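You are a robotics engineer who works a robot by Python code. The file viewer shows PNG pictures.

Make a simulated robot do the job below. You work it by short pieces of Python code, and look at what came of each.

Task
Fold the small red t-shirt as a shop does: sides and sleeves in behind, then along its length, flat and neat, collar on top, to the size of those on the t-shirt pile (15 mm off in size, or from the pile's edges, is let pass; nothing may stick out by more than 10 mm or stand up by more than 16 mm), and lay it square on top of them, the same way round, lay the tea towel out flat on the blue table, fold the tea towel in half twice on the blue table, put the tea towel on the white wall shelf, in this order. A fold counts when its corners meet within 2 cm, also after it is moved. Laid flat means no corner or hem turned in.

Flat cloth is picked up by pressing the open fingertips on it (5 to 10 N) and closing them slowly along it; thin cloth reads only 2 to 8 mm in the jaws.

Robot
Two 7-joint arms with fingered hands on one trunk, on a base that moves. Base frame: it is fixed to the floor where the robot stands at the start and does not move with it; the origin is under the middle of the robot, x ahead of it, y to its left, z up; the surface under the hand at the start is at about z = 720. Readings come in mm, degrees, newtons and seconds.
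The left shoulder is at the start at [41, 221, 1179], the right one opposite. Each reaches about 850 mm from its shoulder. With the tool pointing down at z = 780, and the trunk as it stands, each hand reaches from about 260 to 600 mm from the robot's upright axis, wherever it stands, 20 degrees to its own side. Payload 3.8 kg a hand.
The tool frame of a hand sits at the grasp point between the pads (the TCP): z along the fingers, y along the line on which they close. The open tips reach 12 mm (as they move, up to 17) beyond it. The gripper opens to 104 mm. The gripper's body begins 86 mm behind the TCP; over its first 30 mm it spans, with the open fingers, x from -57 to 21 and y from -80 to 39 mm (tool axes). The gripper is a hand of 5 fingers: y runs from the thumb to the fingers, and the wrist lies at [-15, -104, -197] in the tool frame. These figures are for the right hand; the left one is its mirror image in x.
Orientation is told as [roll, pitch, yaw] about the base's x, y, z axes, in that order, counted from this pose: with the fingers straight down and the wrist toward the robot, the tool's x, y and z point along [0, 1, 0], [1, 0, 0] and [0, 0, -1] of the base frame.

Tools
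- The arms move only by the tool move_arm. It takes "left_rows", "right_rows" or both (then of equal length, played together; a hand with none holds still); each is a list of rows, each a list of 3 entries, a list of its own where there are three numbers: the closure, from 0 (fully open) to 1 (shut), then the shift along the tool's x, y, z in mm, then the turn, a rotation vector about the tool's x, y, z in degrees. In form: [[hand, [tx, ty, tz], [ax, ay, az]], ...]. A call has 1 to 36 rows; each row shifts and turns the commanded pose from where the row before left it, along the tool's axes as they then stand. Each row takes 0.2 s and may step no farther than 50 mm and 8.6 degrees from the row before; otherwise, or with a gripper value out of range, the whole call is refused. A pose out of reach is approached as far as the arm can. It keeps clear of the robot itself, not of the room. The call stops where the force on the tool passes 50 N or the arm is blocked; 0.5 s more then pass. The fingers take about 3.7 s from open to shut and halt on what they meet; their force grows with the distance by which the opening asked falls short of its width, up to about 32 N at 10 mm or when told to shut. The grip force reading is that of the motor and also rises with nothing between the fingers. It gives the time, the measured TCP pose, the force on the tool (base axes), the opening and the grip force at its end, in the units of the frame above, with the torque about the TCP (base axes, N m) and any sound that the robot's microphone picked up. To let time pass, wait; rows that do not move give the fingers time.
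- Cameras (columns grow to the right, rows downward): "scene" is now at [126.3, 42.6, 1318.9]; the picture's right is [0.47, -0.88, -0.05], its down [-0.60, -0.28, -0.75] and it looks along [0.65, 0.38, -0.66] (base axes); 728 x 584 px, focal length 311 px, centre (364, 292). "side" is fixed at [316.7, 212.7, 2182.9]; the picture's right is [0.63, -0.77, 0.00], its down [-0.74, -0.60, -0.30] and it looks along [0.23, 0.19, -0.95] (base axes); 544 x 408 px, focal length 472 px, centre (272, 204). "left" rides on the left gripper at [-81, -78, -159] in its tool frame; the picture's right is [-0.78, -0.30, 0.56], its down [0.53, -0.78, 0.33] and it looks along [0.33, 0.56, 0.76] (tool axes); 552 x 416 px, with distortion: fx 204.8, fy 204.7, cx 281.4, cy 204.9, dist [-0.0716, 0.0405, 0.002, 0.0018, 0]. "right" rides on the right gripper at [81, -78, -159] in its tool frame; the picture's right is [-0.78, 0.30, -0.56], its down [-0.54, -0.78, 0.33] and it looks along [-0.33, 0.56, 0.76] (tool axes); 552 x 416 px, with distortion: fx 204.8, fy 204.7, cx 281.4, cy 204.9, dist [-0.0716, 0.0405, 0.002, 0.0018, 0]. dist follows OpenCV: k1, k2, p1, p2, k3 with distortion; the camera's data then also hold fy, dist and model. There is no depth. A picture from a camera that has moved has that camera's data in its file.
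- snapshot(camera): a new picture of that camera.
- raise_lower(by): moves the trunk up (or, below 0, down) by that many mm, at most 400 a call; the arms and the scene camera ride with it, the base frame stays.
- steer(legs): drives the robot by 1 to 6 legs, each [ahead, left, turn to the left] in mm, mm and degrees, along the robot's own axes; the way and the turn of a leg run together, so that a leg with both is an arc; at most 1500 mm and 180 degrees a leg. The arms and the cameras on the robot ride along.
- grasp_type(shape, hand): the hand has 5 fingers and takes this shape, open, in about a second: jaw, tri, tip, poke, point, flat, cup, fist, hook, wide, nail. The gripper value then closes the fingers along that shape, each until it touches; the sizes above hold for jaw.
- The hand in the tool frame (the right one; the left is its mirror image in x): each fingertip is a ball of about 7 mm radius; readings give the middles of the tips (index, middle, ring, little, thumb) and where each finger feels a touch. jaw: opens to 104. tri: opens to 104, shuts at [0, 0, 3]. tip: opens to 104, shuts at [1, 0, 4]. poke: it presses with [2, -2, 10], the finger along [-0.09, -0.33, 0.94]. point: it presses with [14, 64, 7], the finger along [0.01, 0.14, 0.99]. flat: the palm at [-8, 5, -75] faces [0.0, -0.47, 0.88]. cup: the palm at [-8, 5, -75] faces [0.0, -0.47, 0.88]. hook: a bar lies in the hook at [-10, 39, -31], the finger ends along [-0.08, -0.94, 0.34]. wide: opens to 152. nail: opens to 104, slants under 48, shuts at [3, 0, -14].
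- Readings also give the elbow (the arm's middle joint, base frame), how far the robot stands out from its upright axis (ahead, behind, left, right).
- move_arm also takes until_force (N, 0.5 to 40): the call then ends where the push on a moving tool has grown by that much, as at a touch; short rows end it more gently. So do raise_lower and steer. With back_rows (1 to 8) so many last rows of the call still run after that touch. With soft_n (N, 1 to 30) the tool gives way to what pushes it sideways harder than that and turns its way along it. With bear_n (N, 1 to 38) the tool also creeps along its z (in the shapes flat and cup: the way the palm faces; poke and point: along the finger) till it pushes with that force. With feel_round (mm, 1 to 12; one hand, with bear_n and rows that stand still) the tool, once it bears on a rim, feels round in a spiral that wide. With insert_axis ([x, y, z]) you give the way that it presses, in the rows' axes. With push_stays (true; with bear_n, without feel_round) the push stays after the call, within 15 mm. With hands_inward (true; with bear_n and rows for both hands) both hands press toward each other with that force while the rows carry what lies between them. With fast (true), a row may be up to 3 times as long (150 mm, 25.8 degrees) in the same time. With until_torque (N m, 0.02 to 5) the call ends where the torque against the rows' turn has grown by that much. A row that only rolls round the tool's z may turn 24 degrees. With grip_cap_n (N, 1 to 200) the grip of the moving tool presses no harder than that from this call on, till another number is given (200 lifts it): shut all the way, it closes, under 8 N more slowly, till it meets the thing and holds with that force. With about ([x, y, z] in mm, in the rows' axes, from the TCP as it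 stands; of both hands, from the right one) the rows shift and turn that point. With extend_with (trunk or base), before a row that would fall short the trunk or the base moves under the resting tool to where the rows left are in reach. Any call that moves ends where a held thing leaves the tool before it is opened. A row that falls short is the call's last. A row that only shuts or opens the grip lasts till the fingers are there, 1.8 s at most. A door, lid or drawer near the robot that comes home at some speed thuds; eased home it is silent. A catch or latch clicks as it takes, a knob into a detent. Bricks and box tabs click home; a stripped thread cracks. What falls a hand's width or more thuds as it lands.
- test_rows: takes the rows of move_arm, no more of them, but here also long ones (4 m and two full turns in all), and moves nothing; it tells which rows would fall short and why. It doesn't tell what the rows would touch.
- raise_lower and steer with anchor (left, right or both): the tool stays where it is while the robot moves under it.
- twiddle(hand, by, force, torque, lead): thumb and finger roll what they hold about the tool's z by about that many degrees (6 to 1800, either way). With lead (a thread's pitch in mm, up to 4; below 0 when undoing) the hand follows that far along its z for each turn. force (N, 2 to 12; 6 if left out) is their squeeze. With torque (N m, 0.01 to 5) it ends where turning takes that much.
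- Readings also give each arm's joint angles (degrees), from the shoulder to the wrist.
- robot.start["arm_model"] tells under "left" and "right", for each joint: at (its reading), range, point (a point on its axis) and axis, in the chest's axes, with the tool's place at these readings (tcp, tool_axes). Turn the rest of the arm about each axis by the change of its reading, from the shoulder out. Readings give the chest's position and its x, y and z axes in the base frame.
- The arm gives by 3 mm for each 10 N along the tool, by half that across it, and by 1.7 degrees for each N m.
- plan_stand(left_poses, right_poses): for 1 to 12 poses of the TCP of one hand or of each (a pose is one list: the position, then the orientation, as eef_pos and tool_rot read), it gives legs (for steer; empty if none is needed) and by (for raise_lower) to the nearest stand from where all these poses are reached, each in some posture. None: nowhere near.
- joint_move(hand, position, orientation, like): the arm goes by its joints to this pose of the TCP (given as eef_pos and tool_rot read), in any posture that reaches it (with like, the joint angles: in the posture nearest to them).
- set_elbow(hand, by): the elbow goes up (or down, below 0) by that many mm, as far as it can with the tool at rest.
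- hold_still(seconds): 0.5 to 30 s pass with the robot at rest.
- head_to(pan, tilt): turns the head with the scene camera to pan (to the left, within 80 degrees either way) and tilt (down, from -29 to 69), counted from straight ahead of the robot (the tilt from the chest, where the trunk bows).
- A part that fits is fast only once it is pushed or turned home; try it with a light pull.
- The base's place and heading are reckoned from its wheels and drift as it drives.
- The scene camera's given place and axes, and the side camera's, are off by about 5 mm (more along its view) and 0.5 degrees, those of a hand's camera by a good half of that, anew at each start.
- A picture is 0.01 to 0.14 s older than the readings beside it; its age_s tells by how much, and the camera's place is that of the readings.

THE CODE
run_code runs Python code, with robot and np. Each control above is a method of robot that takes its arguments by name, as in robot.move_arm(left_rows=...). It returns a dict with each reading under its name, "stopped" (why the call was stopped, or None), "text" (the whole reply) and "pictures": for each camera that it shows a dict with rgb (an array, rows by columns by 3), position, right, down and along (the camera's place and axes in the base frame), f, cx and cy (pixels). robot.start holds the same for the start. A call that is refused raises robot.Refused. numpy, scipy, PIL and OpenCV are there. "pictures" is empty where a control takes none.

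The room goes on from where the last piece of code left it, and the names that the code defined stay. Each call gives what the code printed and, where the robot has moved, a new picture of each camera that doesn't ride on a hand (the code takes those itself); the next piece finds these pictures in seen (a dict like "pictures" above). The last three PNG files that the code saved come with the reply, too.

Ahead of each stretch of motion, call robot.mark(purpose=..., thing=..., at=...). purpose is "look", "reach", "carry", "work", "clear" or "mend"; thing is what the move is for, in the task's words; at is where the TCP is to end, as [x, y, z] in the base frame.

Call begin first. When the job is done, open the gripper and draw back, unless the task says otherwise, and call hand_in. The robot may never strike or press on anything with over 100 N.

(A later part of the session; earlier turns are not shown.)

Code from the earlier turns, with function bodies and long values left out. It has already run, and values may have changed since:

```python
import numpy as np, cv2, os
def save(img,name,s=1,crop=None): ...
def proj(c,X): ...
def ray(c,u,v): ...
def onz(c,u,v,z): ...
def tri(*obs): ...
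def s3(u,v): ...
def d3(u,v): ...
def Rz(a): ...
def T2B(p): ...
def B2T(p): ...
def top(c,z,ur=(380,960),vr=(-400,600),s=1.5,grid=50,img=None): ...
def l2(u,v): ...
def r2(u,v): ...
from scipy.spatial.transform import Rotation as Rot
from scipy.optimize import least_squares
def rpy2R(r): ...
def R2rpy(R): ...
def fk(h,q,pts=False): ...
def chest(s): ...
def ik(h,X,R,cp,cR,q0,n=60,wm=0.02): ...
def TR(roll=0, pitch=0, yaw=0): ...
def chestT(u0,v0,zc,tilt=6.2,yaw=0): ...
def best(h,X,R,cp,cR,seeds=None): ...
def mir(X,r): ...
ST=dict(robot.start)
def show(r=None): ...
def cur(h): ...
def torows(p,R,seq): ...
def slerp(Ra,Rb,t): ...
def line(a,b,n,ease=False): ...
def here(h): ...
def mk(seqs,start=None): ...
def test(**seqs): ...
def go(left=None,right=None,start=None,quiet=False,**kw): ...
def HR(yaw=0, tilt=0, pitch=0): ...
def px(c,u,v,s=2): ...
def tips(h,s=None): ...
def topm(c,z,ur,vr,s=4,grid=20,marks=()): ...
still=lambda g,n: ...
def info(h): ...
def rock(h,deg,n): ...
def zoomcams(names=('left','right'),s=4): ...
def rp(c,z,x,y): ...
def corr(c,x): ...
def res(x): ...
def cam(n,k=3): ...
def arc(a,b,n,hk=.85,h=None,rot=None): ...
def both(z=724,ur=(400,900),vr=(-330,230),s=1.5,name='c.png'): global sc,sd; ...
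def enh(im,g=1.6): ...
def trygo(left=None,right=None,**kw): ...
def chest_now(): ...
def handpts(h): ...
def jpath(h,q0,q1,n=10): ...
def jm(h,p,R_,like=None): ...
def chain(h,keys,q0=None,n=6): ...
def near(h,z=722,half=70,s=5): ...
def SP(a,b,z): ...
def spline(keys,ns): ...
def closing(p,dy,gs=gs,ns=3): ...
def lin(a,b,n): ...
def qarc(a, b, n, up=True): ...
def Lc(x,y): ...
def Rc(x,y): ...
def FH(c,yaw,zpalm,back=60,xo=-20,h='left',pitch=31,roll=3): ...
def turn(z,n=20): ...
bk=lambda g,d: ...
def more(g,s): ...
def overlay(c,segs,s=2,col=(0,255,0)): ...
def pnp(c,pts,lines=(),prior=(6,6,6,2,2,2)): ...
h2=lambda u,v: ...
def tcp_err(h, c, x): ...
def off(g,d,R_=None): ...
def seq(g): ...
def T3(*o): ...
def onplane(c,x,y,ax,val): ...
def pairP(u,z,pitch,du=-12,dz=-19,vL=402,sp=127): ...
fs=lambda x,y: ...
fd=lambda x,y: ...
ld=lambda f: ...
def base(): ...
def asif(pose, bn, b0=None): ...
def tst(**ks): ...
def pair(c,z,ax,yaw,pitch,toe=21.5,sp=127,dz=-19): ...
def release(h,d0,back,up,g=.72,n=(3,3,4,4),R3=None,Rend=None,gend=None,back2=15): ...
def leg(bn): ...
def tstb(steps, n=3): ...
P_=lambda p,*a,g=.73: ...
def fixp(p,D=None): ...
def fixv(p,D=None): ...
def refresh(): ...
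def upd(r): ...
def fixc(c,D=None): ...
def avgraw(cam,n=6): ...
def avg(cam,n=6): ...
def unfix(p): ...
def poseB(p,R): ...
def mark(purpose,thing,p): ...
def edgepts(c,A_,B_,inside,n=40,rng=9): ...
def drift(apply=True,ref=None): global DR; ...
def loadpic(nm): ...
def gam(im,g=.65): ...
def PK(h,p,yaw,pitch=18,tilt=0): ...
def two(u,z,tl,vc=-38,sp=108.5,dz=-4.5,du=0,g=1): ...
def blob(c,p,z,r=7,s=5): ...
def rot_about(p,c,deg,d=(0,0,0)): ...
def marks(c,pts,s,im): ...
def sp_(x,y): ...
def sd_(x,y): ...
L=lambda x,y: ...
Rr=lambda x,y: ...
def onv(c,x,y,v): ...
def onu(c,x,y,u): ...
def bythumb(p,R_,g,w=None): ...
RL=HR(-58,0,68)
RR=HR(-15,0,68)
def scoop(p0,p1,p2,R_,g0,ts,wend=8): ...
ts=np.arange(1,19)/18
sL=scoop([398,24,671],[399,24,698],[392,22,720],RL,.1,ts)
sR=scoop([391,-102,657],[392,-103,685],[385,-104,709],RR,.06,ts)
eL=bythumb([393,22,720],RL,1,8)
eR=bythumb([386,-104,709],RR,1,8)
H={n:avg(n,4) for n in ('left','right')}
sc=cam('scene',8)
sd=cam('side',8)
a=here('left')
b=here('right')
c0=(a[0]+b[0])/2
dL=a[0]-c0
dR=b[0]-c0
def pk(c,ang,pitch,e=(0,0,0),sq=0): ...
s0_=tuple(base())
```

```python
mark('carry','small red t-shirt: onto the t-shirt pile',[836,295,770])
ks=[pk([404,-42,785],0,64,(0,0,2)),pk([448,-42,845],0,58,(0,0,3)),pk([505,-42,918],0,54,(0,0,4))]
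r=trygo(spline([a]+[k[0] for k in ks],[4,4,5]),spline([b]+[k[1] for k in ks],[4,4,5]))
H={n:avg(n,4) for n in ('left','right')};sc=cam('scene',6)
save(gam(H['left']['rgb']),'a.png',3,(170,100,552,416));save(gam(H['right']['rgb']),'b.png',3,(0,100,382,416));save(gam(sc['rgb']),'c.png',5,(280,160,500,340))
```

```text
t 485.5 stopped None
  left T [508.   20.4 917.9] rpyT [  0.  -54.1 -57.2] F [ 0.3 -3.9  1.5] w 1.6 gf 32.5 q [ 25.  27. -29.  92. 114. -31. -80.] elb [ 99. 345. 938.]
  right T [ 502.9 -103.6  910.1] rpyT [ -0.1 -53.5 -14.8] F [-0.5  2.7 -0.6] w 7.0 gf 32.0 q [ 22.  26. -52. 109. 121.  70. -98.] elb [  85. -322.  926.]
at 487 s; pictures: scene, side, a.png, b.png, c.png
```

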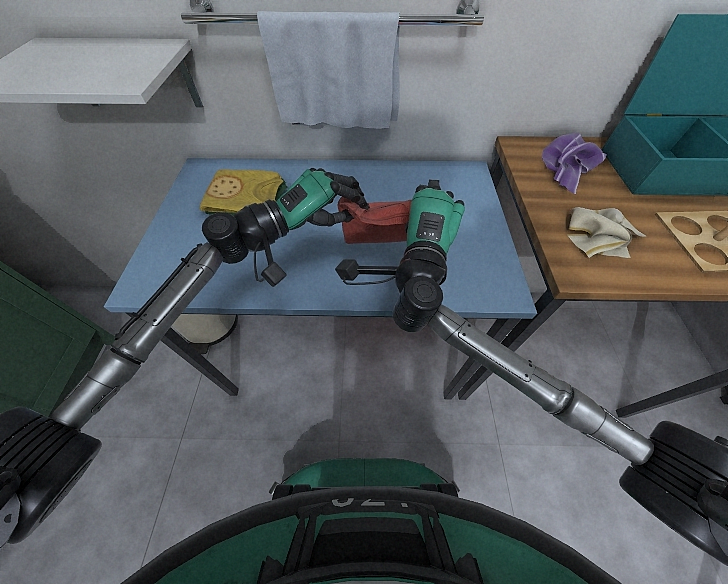

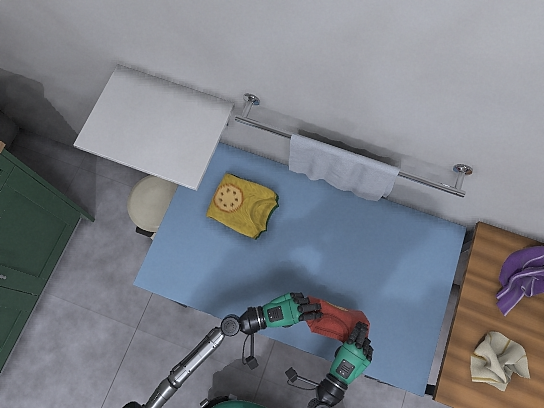

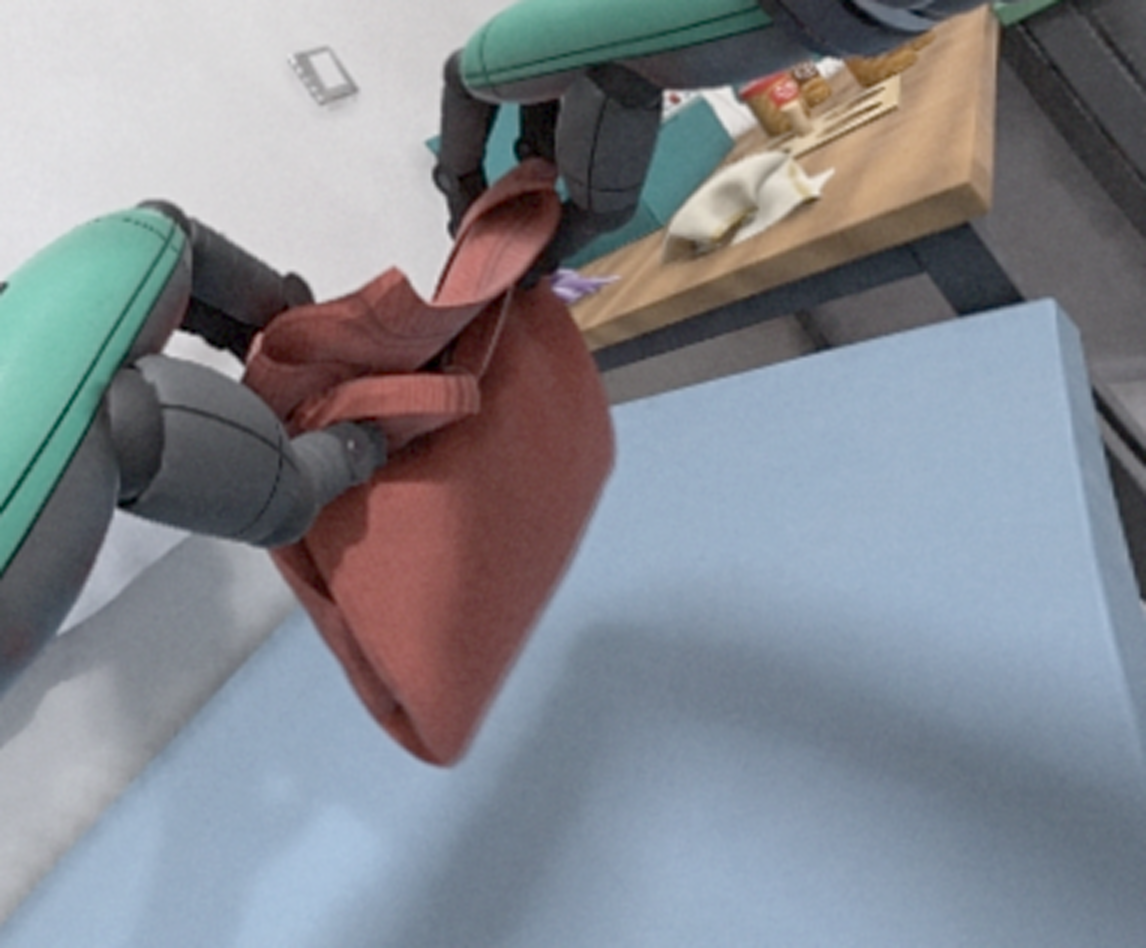

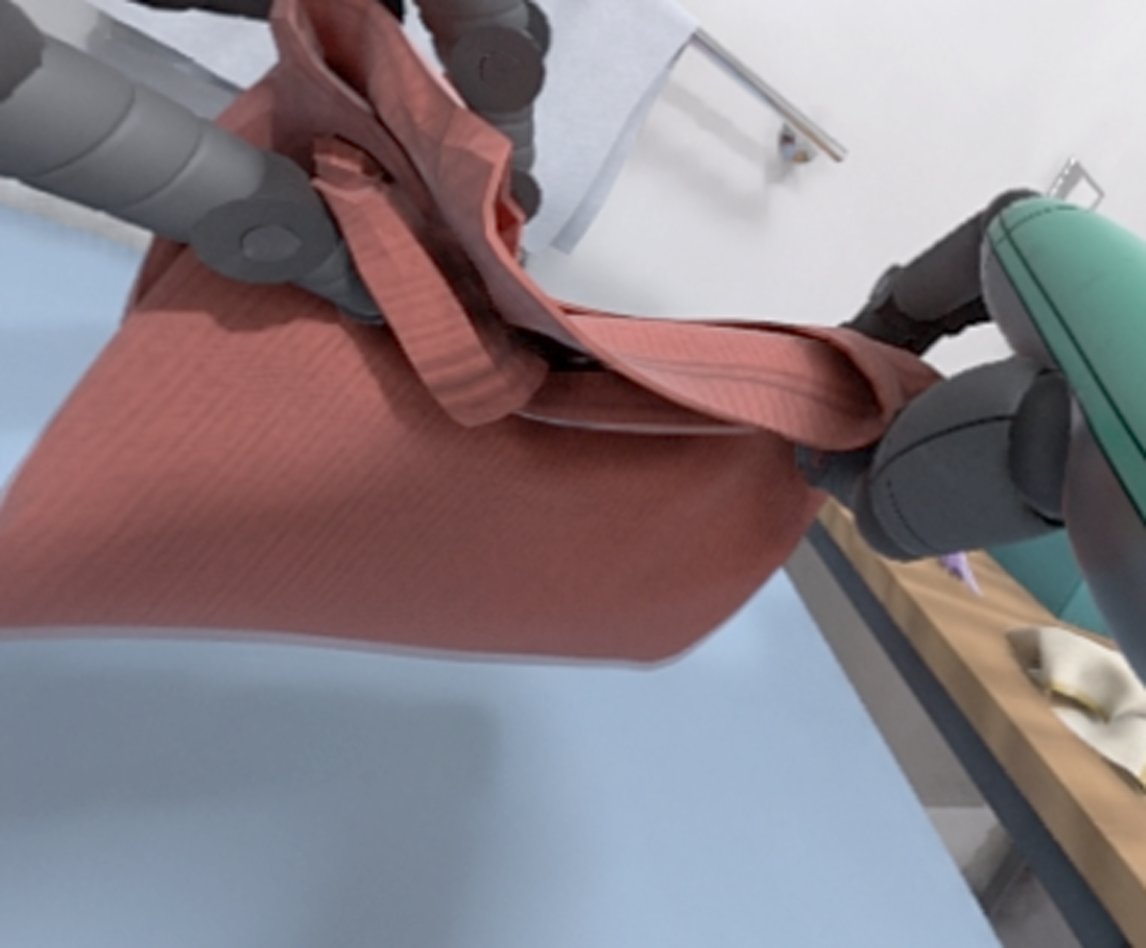

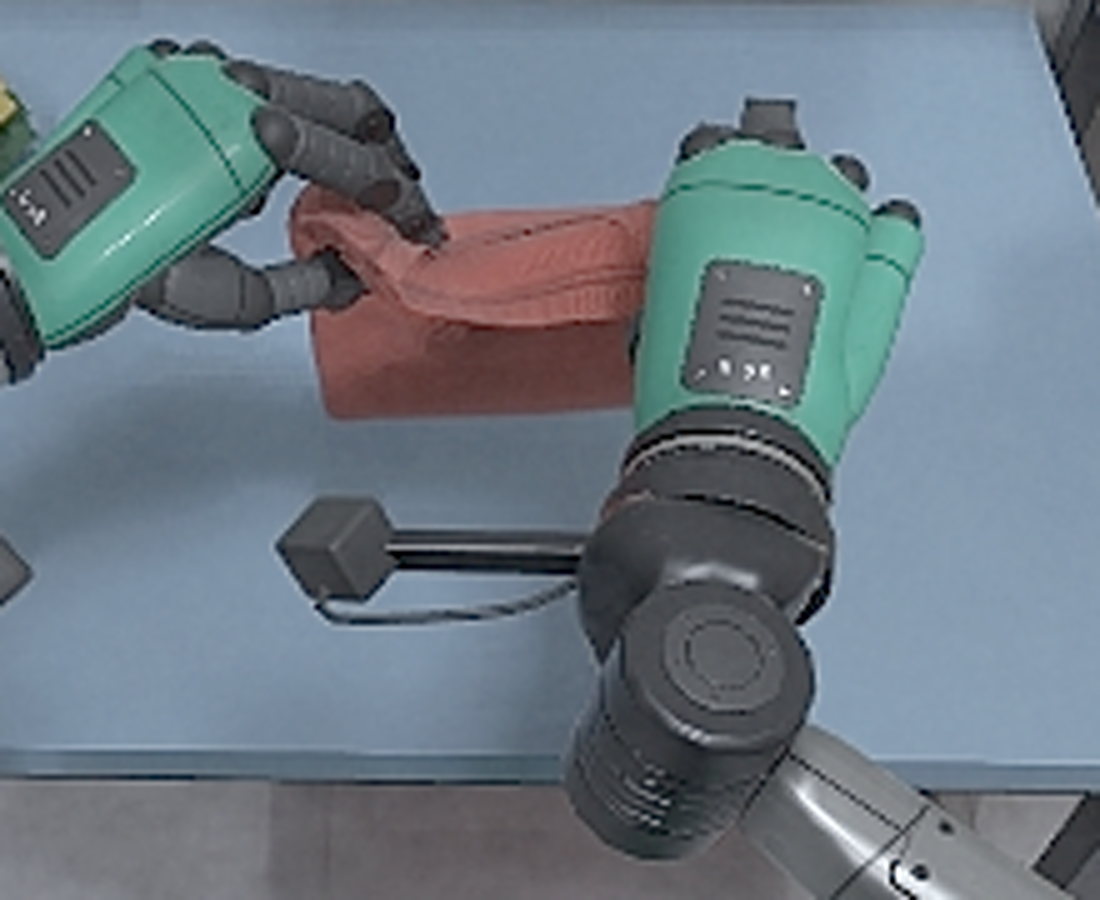

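```python
a=here('left');b=here('right')
seq=[pk([505+15*t,-42+25*t,918],42*t,54,(0,0,4),sq=5*min(1,3*t)) for t in [(i/10)**2*(3-2*i/10)*.6+.4*i/10 for i in range(1,11)]]
r=trygo([k[0] for k in seq],[k[1] for k in seq])
if r:
    print(leg((215,5,45)))
    r=upd(robot.steer(legs=[leg((215,5,45))]));drift();show();print(base())
    H={n:avg(n,4) for n in ('left','right')};sc=cam('scene',6)
    save(gam(H['left']['rgb']),'a.png',2);save(gam(H['right']['rgb']),'b.png',2)
```

```text
t 491.6 stopped None
  left T [482.4  29.  918. ] rpyT [ -0.1 -53.9 -15.8] F [ 0.8 -2.3  0.7] w 1.6 gf 32.1 q [ 37.  40. -68. 114. 130.  49. -87.] elb [118. 393. 979.]
  right T [558.6 -63.7 911. ] rpyT [ -0.4 -54.4  27.1] F [-0.8  0.8 -0.1] w 7.0 gf 32.3 q [ 32.  40. -50.  99. 122.  17. -77.] elb [ 114. -384.  977.]
[252.0, -107.0, 44.5]
drift [-8.35 -9.71 -0.04] n 56 mad 0.52
t 498.4 stopped stopped in leg 1: the robot was blocked (the scanner: something stands in the base's way); the commanded pose is now the measured one
  left T [579.6 340.6 917.7] rpyT [ -0.1 -53.9  22.9] F [ 1.9 -1.3  0.6] w 1.6 gf 32.1 q [ 37.  40. -68. 114. 130.  49. -87.] elb [ 68. 397. 979.]
  right T [697.1 315.1 911.3] rpyT [ -0.5 -54.4  65.8] F [-1.2 -0.3 -0.5] w 7.0 gf 31.9 q [ 32.  40. -50.  99. 122.  17. -77.] elb [ 550. -212.  977.]
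[177.09789653 -13.7426055   39.05803799]
at 498 s; pictures: scene, side, a.png, b.png
```

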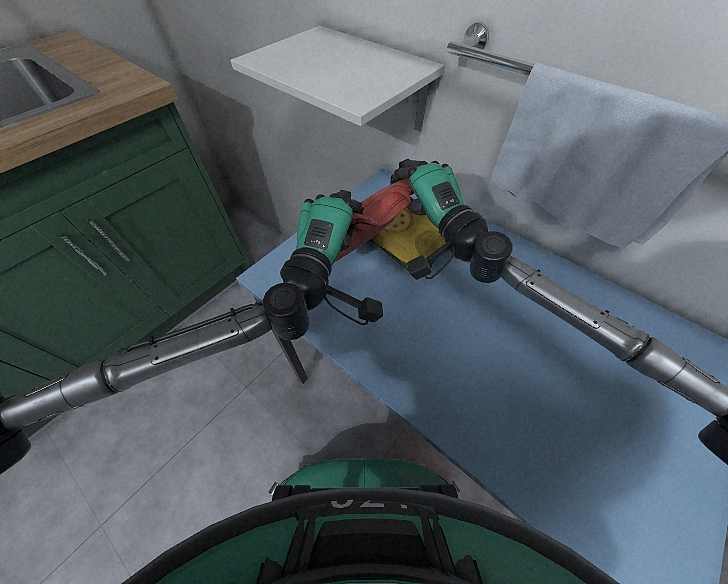

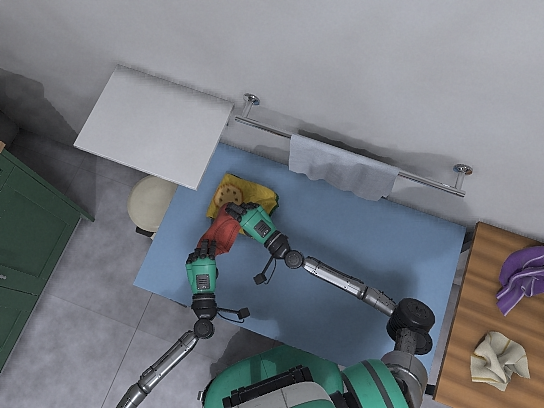

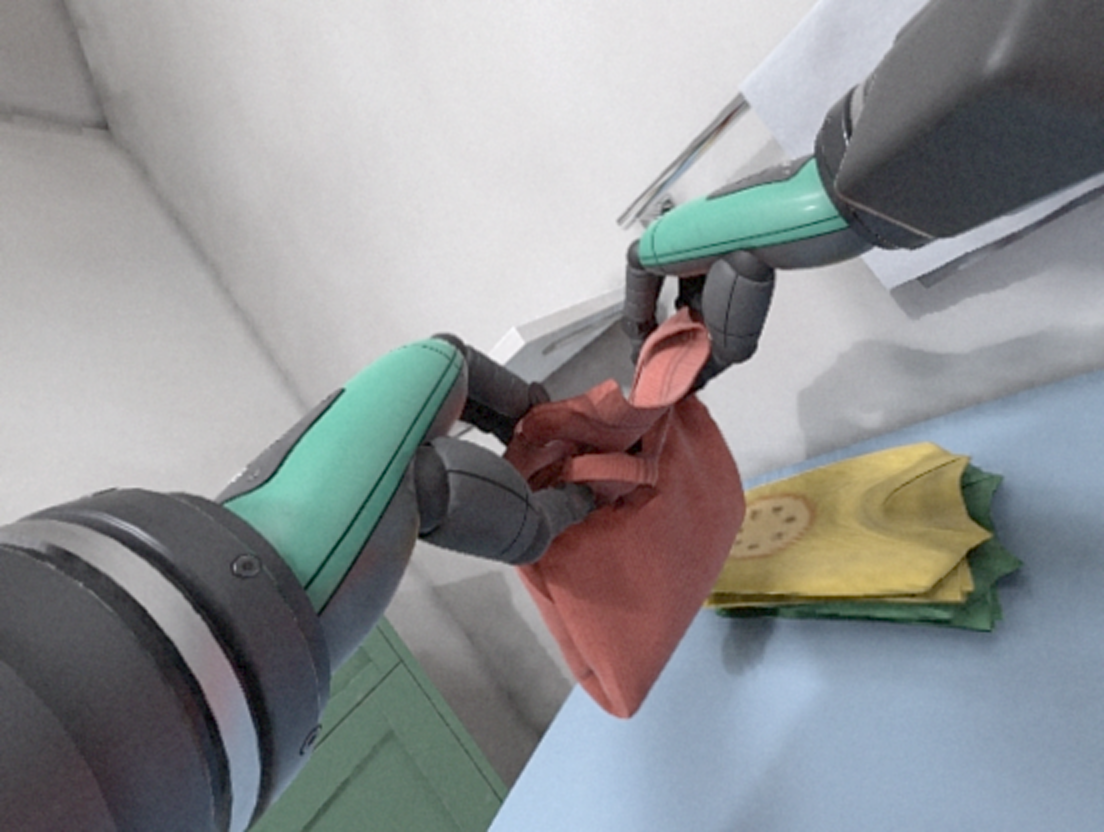

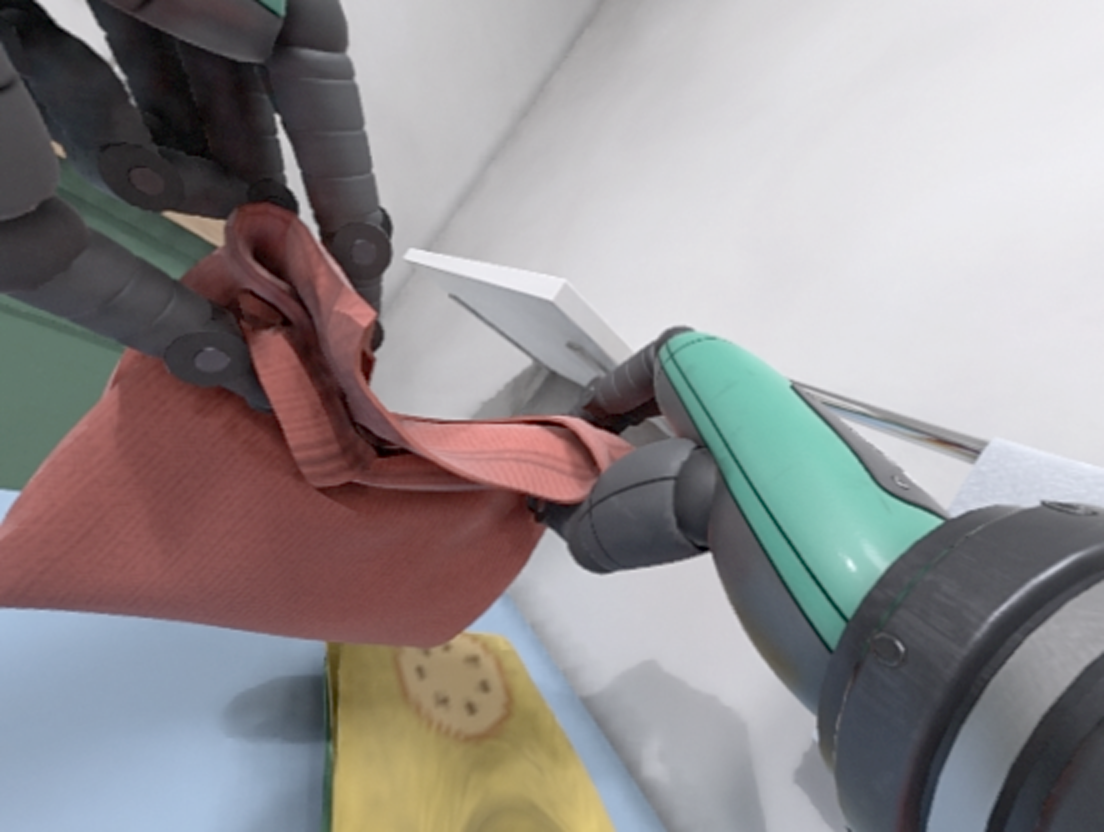

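```python
st=tuple(base())
steps=[(st,*pk([781,410,915],87.2,54,(0,0,4),5)),(st,*pk([780,400,872],87.2,54,(0,0,4),5)),(st,*pk([777,350,820],87.2,55,(0,0,4),5)),(st,*pk([774,298,772],87.2,56,(0,0,4),5))]
L_,R_=steps[-1][1:];steps.append((st,off(L_,[-45,-25,5]),off(R_,[-15,-55,5])))
print(tstb(steps,5)[:600])
X,e=tri((H['left'],628/2,716/2),(H['right'],1/2,607/2));print('L corner~',B2T(X),e)
X,e=tri((H['left'],743/2,505/2),(H['right'],440/2,643/2));print('R corner',B2T(X),e)
sd=cam('side',10)
save(np.hstack([enh(top(c,752,(660,880),(200,450),3.0,20),1.3) for c in (H['left'],H['right'])]),'c.png')
```

```text
right hand would fall short: row 17, 20 (row 17: the arm is stretched; short by 8.0 mm and 0.0 degrees; another posture of the arm reaches the last pose; with extend_with the robot looks for a place from which the rows are in reach)
L corner~ [563.64808275 377.20474389 790.2       ] [10.5, 10.5]
R corner [702.34459087 330.0113266  817.5       ] [9.7, 9.7]
at 498 s; pictures: scene, side, c.png
```

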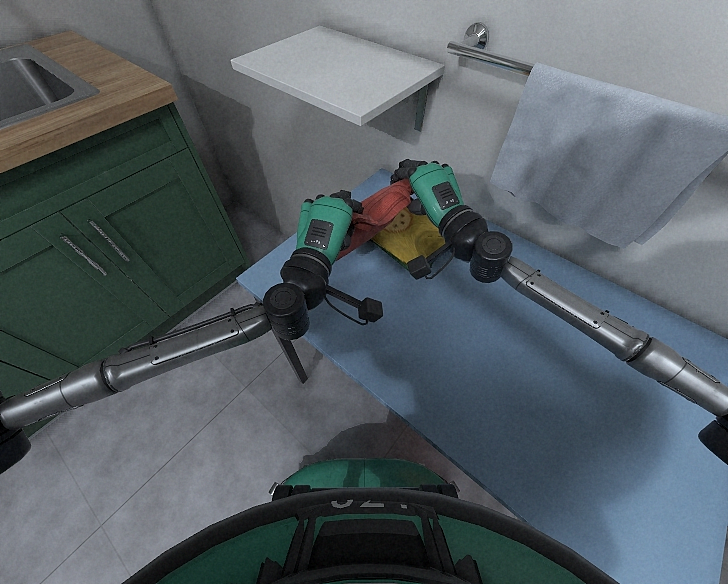

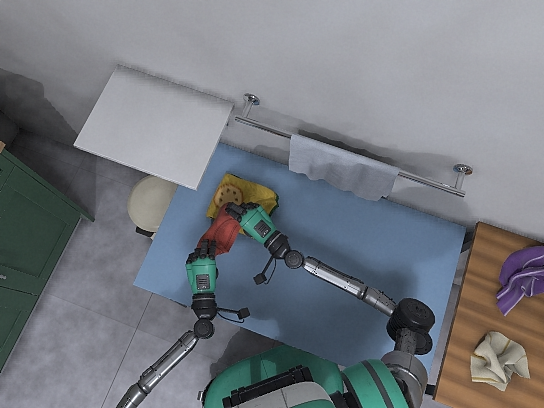

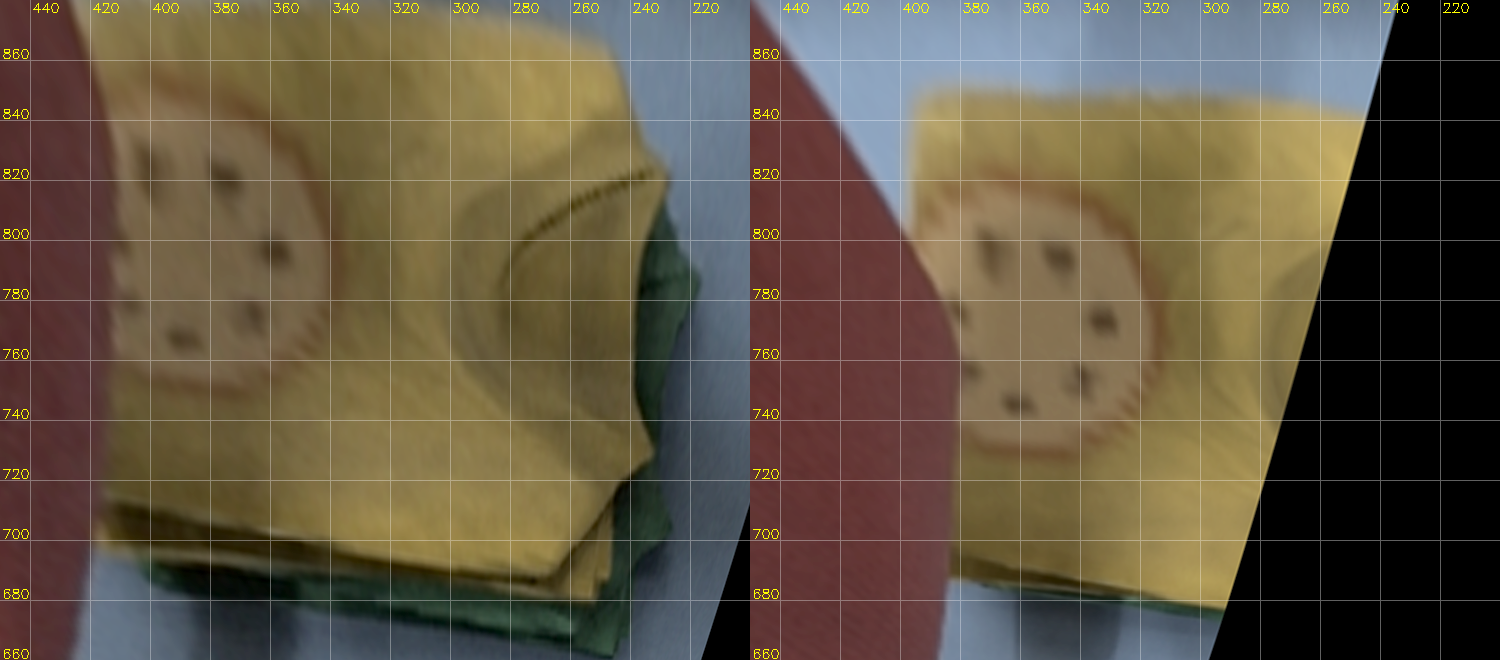

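```python
for st in [(175,40,39),(175,80,39),(175,40,46),(175,70,46),(175,120,35)]:
    b0=base();Q=Rz(np.radians(st[2]-b0[2]))
    steps=[(st,*pk([781,410,915],87.2,54,(0,0,0),5)),(st,*pk([780,400,872],87.2,54,(0,0,0),5)),(st,*pk([777,350,820],87.2,55,(0,0,0),5)),(st,*pk([784,298,765],87.2,56,(0,0,0),5))]
    L_,R_=steps[-1][1:];steps.append((st,off(L_,[-45,-25,5]),off(R_,[-15,-55,5])))
    ride=Q@((here('right')[0])-[b0[0],b0[1],0])+[st[0],st[1],0]
    print(st,ride.round(),tstb(steps,5)[:400])
```

```text
(175, 40, 39) [695. 368. 911.] right hand would fall short: row 20 (row 20: the arm is stretched; short by 8.0 mm and 0.0 degrees; another posture of the arm reaches the last pose; with extend_with the robot looks for a place from which the rows are in reach)
(175, 80, 39) [695. 408. 911.] every row is in reach
(175, 40, 46) [651. 429. 911.] left hand would fall short: row 19, 20 (row 19: the arm would meet the robot's body; short by 3.0 mm and 0.0 degrees; another posture of the arm reaches the last pose; with extend_with the robot looks for a place from which the rows are in reach)
(175, 70, 46) [651. 459. 911.] left hand would fall short: row 19, 20 (row 19: the arm would meet the robot's body; short by 13.0 mm and 0.0 degrees; another posture of the arm reaches the last pose; with extend_with the robot looks for a place from which the rows are in reach)
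(175, 120, 35) [717. 411. 911.] every row is in reach
at 498 s; pictures: scene, side
```

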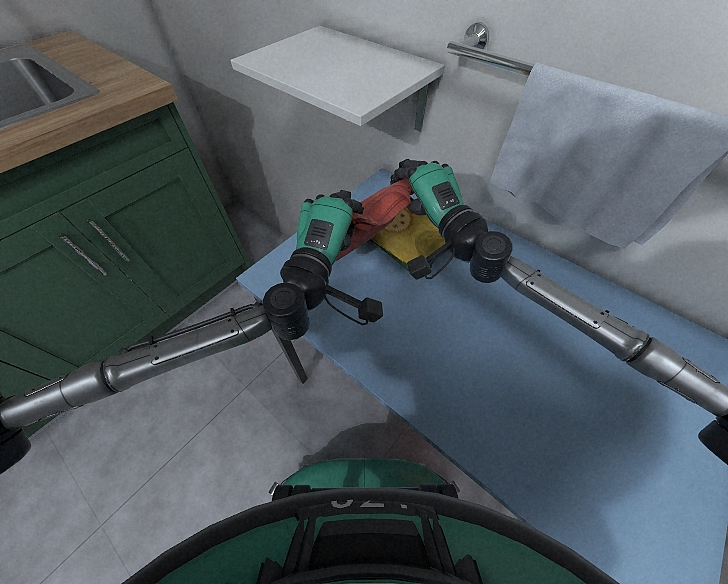

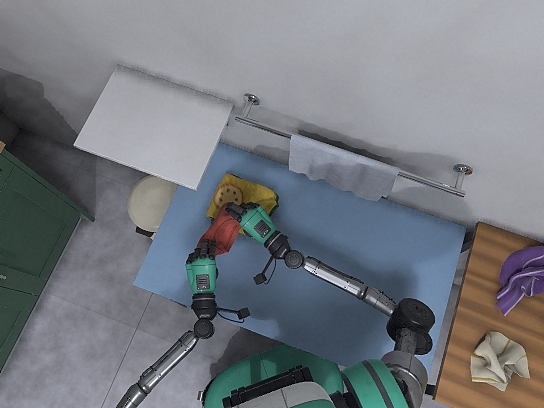

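```python
r=upd(robot.steer(legs=[leg((173,76,38.5))]));print(r['stopped']);drift();print(base())
a=here('left');b=here('right')
k=pk([779,392,908],87.2,54,(0,0,3),5)
r=trygo(line(a,k[0],9,True),line(b,k[1],9,True))
robot.hold_still(seconds=0.6)
H={n:avg(n,4) for n in ('left','right')};sc=cam('scene',6);sd=cam('side',8)
save(gam(H['left']['rgb']),'a.png',2.5);save(gam(H['right']['rgb']),'b.png',2.5)
save(np.hstack([cv2.resize(gam(sc['rgb'])[130:330,330:530],None,fx=4,fy=4,interpolation=cv2.INTER_CUBIC),cv2.resize(gam(sd['rgb'])[150:283,180:313],None,fx=6,fy=800/133,interpolation=cv2.INTER_CUBIC)]),'c.png')
```

```text
None
drift [ -7.6  -13.84   0.07] n 30 mad 0.94
[171.14273036  71.06407794  38.66835261]
t 503.3 stopped None
  left T [718.4 398.4 907.3] rpyT [ -0.1 -53.9  29.6] F [ 2.7 -1.3  0.9] w 1.6 gf 32.1 q [ 46.   9. -68.  79. 128.  51. -88.] elb [207. 408. 965.]
  right T [838.3 386.7 899.7] rpyT [  0.2 -54.   71.8] F [-2.6 -0.1 -0.3] w 7.0 gf 31.5 q [ 38.  18. -13.  60. 114. -32. -92.] elb [527. -32. 960.]
at 504 s; pictures: scene, side, a.png, b.png, c.png
```

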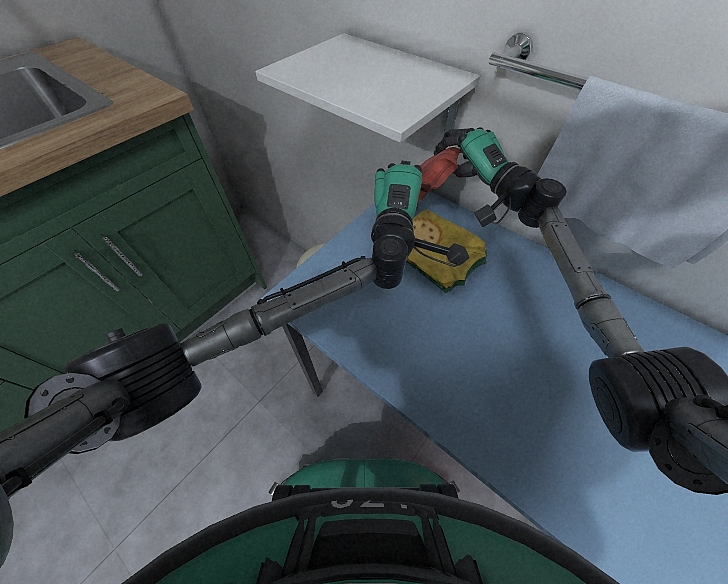

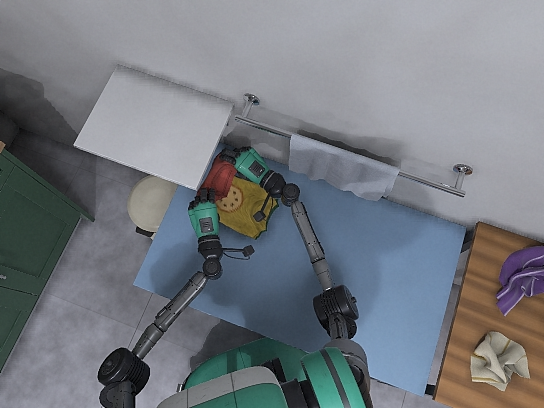

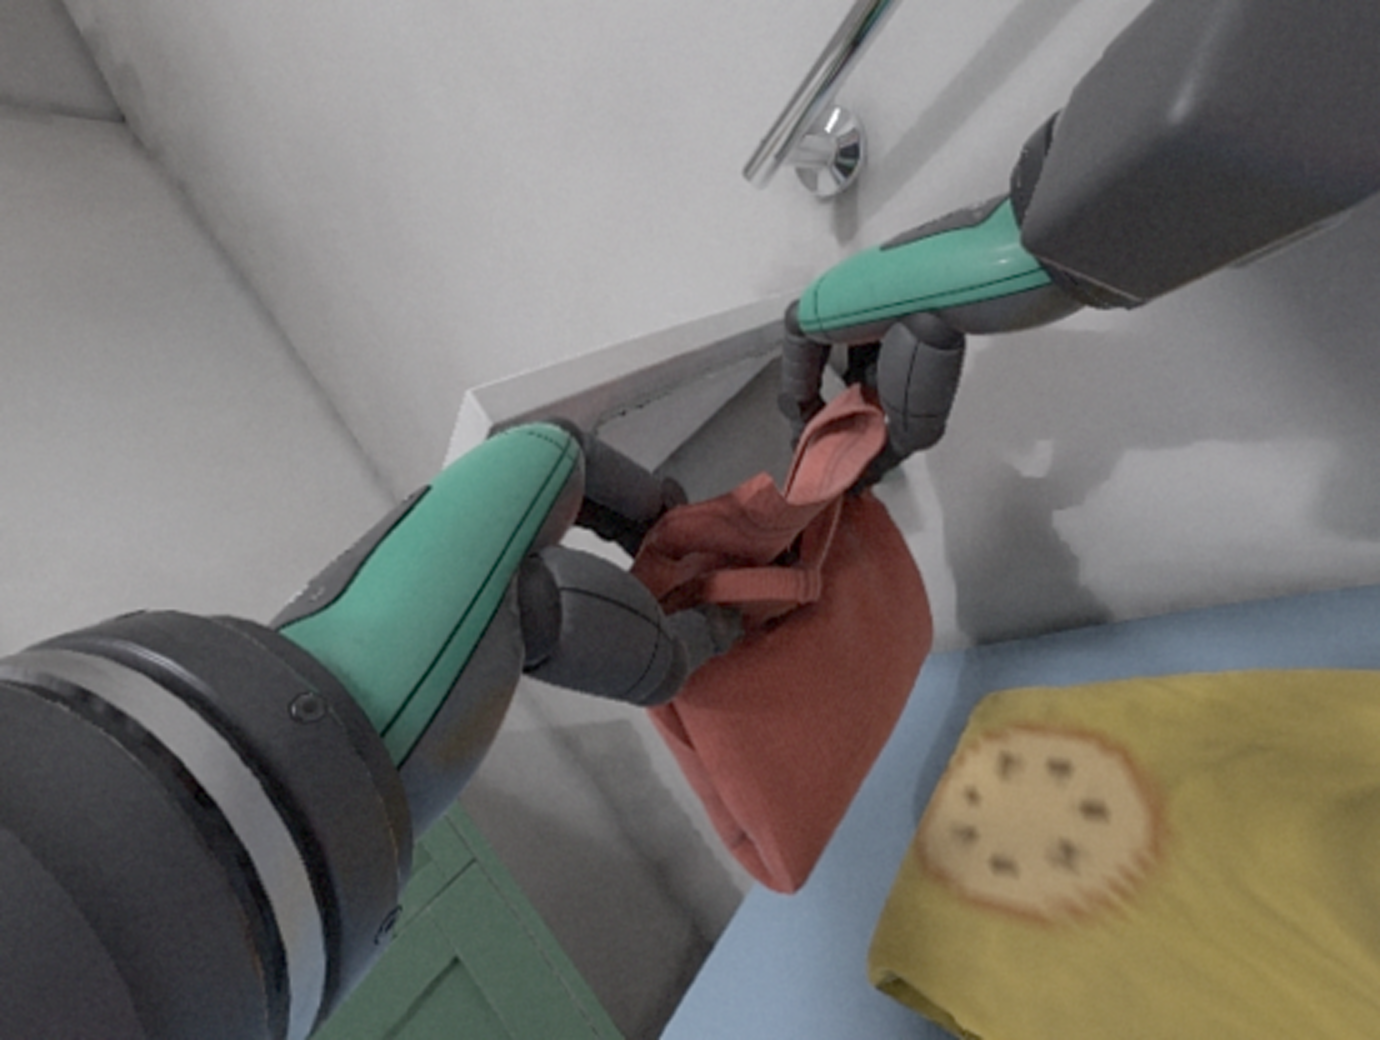

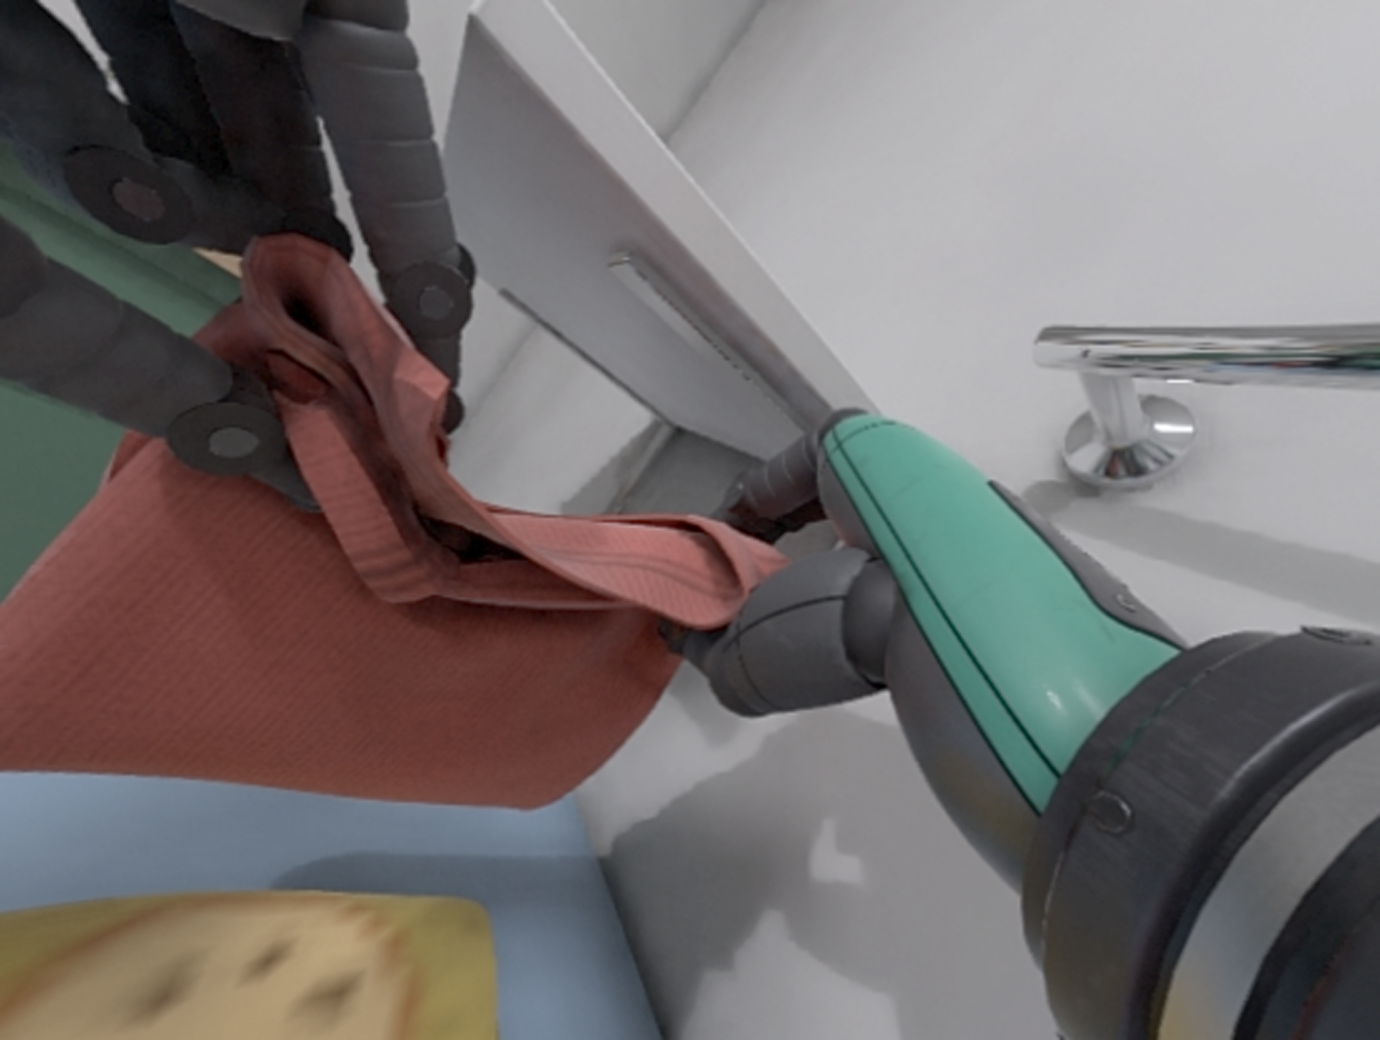

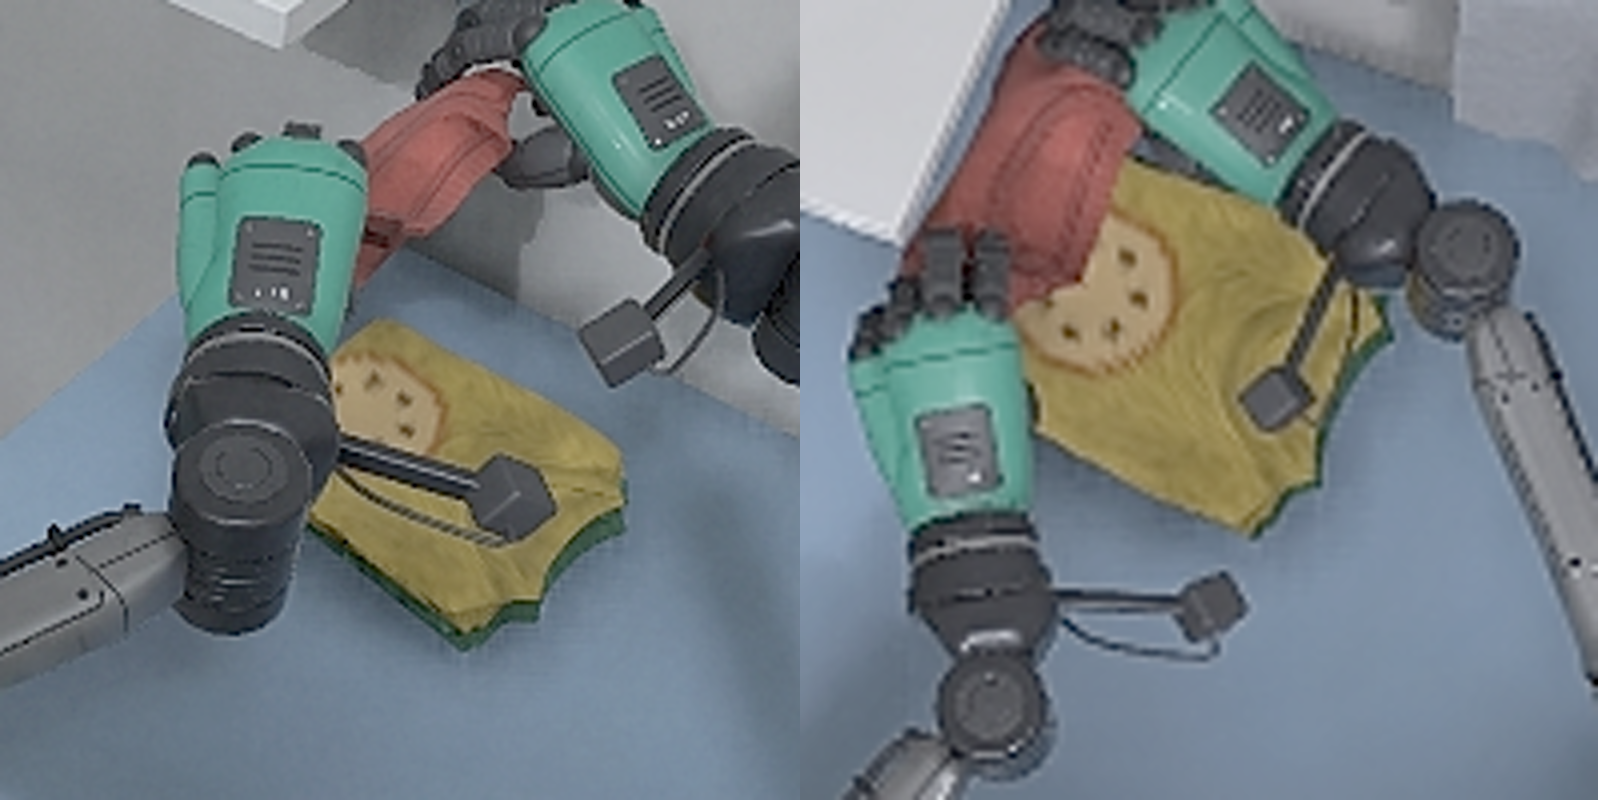

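```python
def calib(c,obs,rot=False):
    def mkc(x):
        d=dict(c);d['position']=np.array(c['position'])+T2B(np.array(x[:3],float))
        if rot:
            Q=Rot.from_rotvec(np.radians(x[3:])).as_matrix()
            for k in ('right','down','along'): d[k]=Q@np.array(c[k])
        return d
    def f(x):
        d=mkc(x);o=np.concatenate([proj(d,T2B(np.array(X,float)))-np.array(p) for X,p in obs])
        return np.r_[o,x[3:]*1.0] if rot else o
    s=least_squares(f,np.zeros(6 if rot else 3));print('cal',s.x.round(1),'rms',np.sqrt((s.fun**2).mean()).round(2));return mkc(s.x),s.x
S=lambda x,y,s=2.5:((x+.5)/s-.5,(y+.5)/s-.5)
PD=[(805,393),(803,370),(783,356),(763,363),(753,384),(765,403),(786,407)];PD=[(u-1,v,754) for u,v in PD]
oL=list(zip(PD,[S(1008,765),S(1060,768),S(1095,808),S(1065,853),S(1002,863),S(963,832),S(972,796)]))+[((698,417,1018),S(468,391)),((898,378,1079),S(755,180))]
oR=[(PD[6],S(265,960)),(PD[0],S(335,995)),(PD[5],S(170,990)),((698,417,1000),S(472,14)),((898,378,1079),S(1040,347)),((857,423,752),S(487,905))]
cL,xL=calib(H['left'],oL,True);cR_,xR=calib(H['right'],oR,True)
X,e=tri((cL,*S(931,640)),(cR_,*S(530,808)));print('far corner',B2T(X).round(1),e)
# near corner: left ray against the plane through the right camera and the fold edge
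o,d1=ray(cR_,*S(530,808));o,d2=ray(cR_,*S(2,769));n=np.cross(d1,d2);oL_,dl=ray(cL,*S(790,893));print('near corner',B2T(oL_+dl*((o-oL_)@n)/(dl@n)).round(1))
for p in [(850,800),(900,715)]:
    oL_,dl=ray(cL,*S(*p));print(B2T(oL_+dl*((o-oL_)@n)/(dl@n)).round(1))
print('pile near corner',B2T(onz(cL,*S(870,970),750)).round(1),'far',B2T(onz(cL,*S(985,693),752)).round(1))
```

```text
cal [ 4.3  6.2 -8.8  0.7 -0.2  0.2] rms 0.9
cal [ 5.4 20.3  5.8  0.8 -0.6 -0.8] rms 1.78
far corner [851.1 423.8 798.9] [1.0, 1.0]
near corner [692.  423.  798.4]
[755.  445.6 778.6]
[827.1 455.5 770. ]
pile near corner [702.7 426.2 750. ] far [863.6 423.2 752. ]
at 504 s; pictures: none, as the robot has not moved
```

```python
def truetcp(h,c,x):
    Q=Rot.from_rotvec(np.radians(x[3:])).as_matrix() if len(x)>3 else np.eye(3)
    return B2T(np.array(c['position'])+Q@(T2B(cur(h)[0])-np.array(H[h]['position'])))
tL=truetcp('left',cL,xL);tR=truetcp('right',cR_,xR);print(tL.round(1),(tL-cur('left')[0]).round(1),tR.round(1),(tR-cur('right')[0]).round(1))
# cross-check with the two fixed cameras: knuckles and thumb
def sp_(x,y): return (sc,(x+.5)/4-.5+330,(y+.5)/4-.5+130)
def sd_(x,y): return (sd,(x-800+.5)/6-.5+180,(y+.5)*133/800-.5+150)
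for n,p,q_,h,loc in [('Lcam',(513,497),(1213,607),'left',[-81,-78,-159]),('Rcam',(622,342),(1275,398),'right',[81,-78,-159])]:
    X,e=tri(sp_(*p),sd_(*q_));P0,R_=cur(h);print(n,B2T(X).round(1),e,'told',(P0+R_@np.array(loc,float)).round(1),'box in tool',(R_.T@(B2T(X)-P0)).round(1))
for z in (785,790,800): print(B2T(onz(cL,*S(790,893),z)).round(1))
```

```text
[722.4 405.3 900.8] [ 4.   6.9 -6.5] [846.1 405.5 908.8] [ 7.8 18.8  9.1]
Lcam [604.1 234.2 934.9] [4.9, 4.9] told [606.4 242.  938. ] box in tool [ -86.6  -84.  -161.9]
Rcam [704.9 240.  937.7] [5.7, 5.7] told [707.3 245.9 930.2] box in tool [  81.4  -75.7 -168.6]
[700.3 441.  785. ]
[697.2 434.2 790. ]
[691.  420.8 800. ]
at 504 s; pictures: none, as the robot has not moved
```

```python
a=here('left');b=here('right')
def pq(u,v,z,p=54,ang=87.2): return pk([u,v,z],ang,p,(0,0,0),8)
ks=[pq(784,395,873),pq(783,378,859),pq(780,343,831),pq(777,315,803,55)]
ns=[4,2,4,4]
r=trygo(spline([a]+[k[0] for k in ks],ns),spline([b]+[k[1] for k in ks],ns))
H={n:avg(n,4) for n in ('left','right')};sc=cam('scene',6);sd=cam('side',12)
save(gam(H['left']['rgb']),'a.png',3,(170,100,552,416));save(gam(H['right']['rgb']),'b.png',3,(0,100,382,416))
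def pileview(z=765):
    im=enh(top(sd,z,(650,890),(190,470),3.2,20),1.3);im2=enh(top(sc,z,(650,890),(190,470),3.2,20),1.3)
    poly=np.array([(698,431),(858,423),(857,300),(852,257),(812,229),(800,238),(735,240),(719,234),(680,254),(682,310)],float)
    for I in (im,im2): cv2.polylines(I,[np.c_[(470-poly[:,1])*3.2,(890-poly[:,0])*3.2].astype(np.int32)],True,(0,255,0),1)
    return np.hstack([im2,im])
save(pileview(),'c.png')
```

```text
t 507.2 stopped None
  left T [718.8 321.3 803. ] rpyT [  0.1 -55.1  29.8] F [ 2.5 -0.8  0.9] w 1.6 gf 31.8 q [ 45.  -4. -83.  56. 116.  60. -67.] elb [240. 344. 958.]
  right T [834.5 310.  792. ] rpyT [ -0.1 -55.1  72.6] F [-1.2  0.5 -0.1] w 7.0 gf 32.1 q [  33.   15.    1.   45.  122.  -49. -115.] elb [507. -39. 943.]
at 508 s; pictures: scene, side, a.png, b.png, c.png
```

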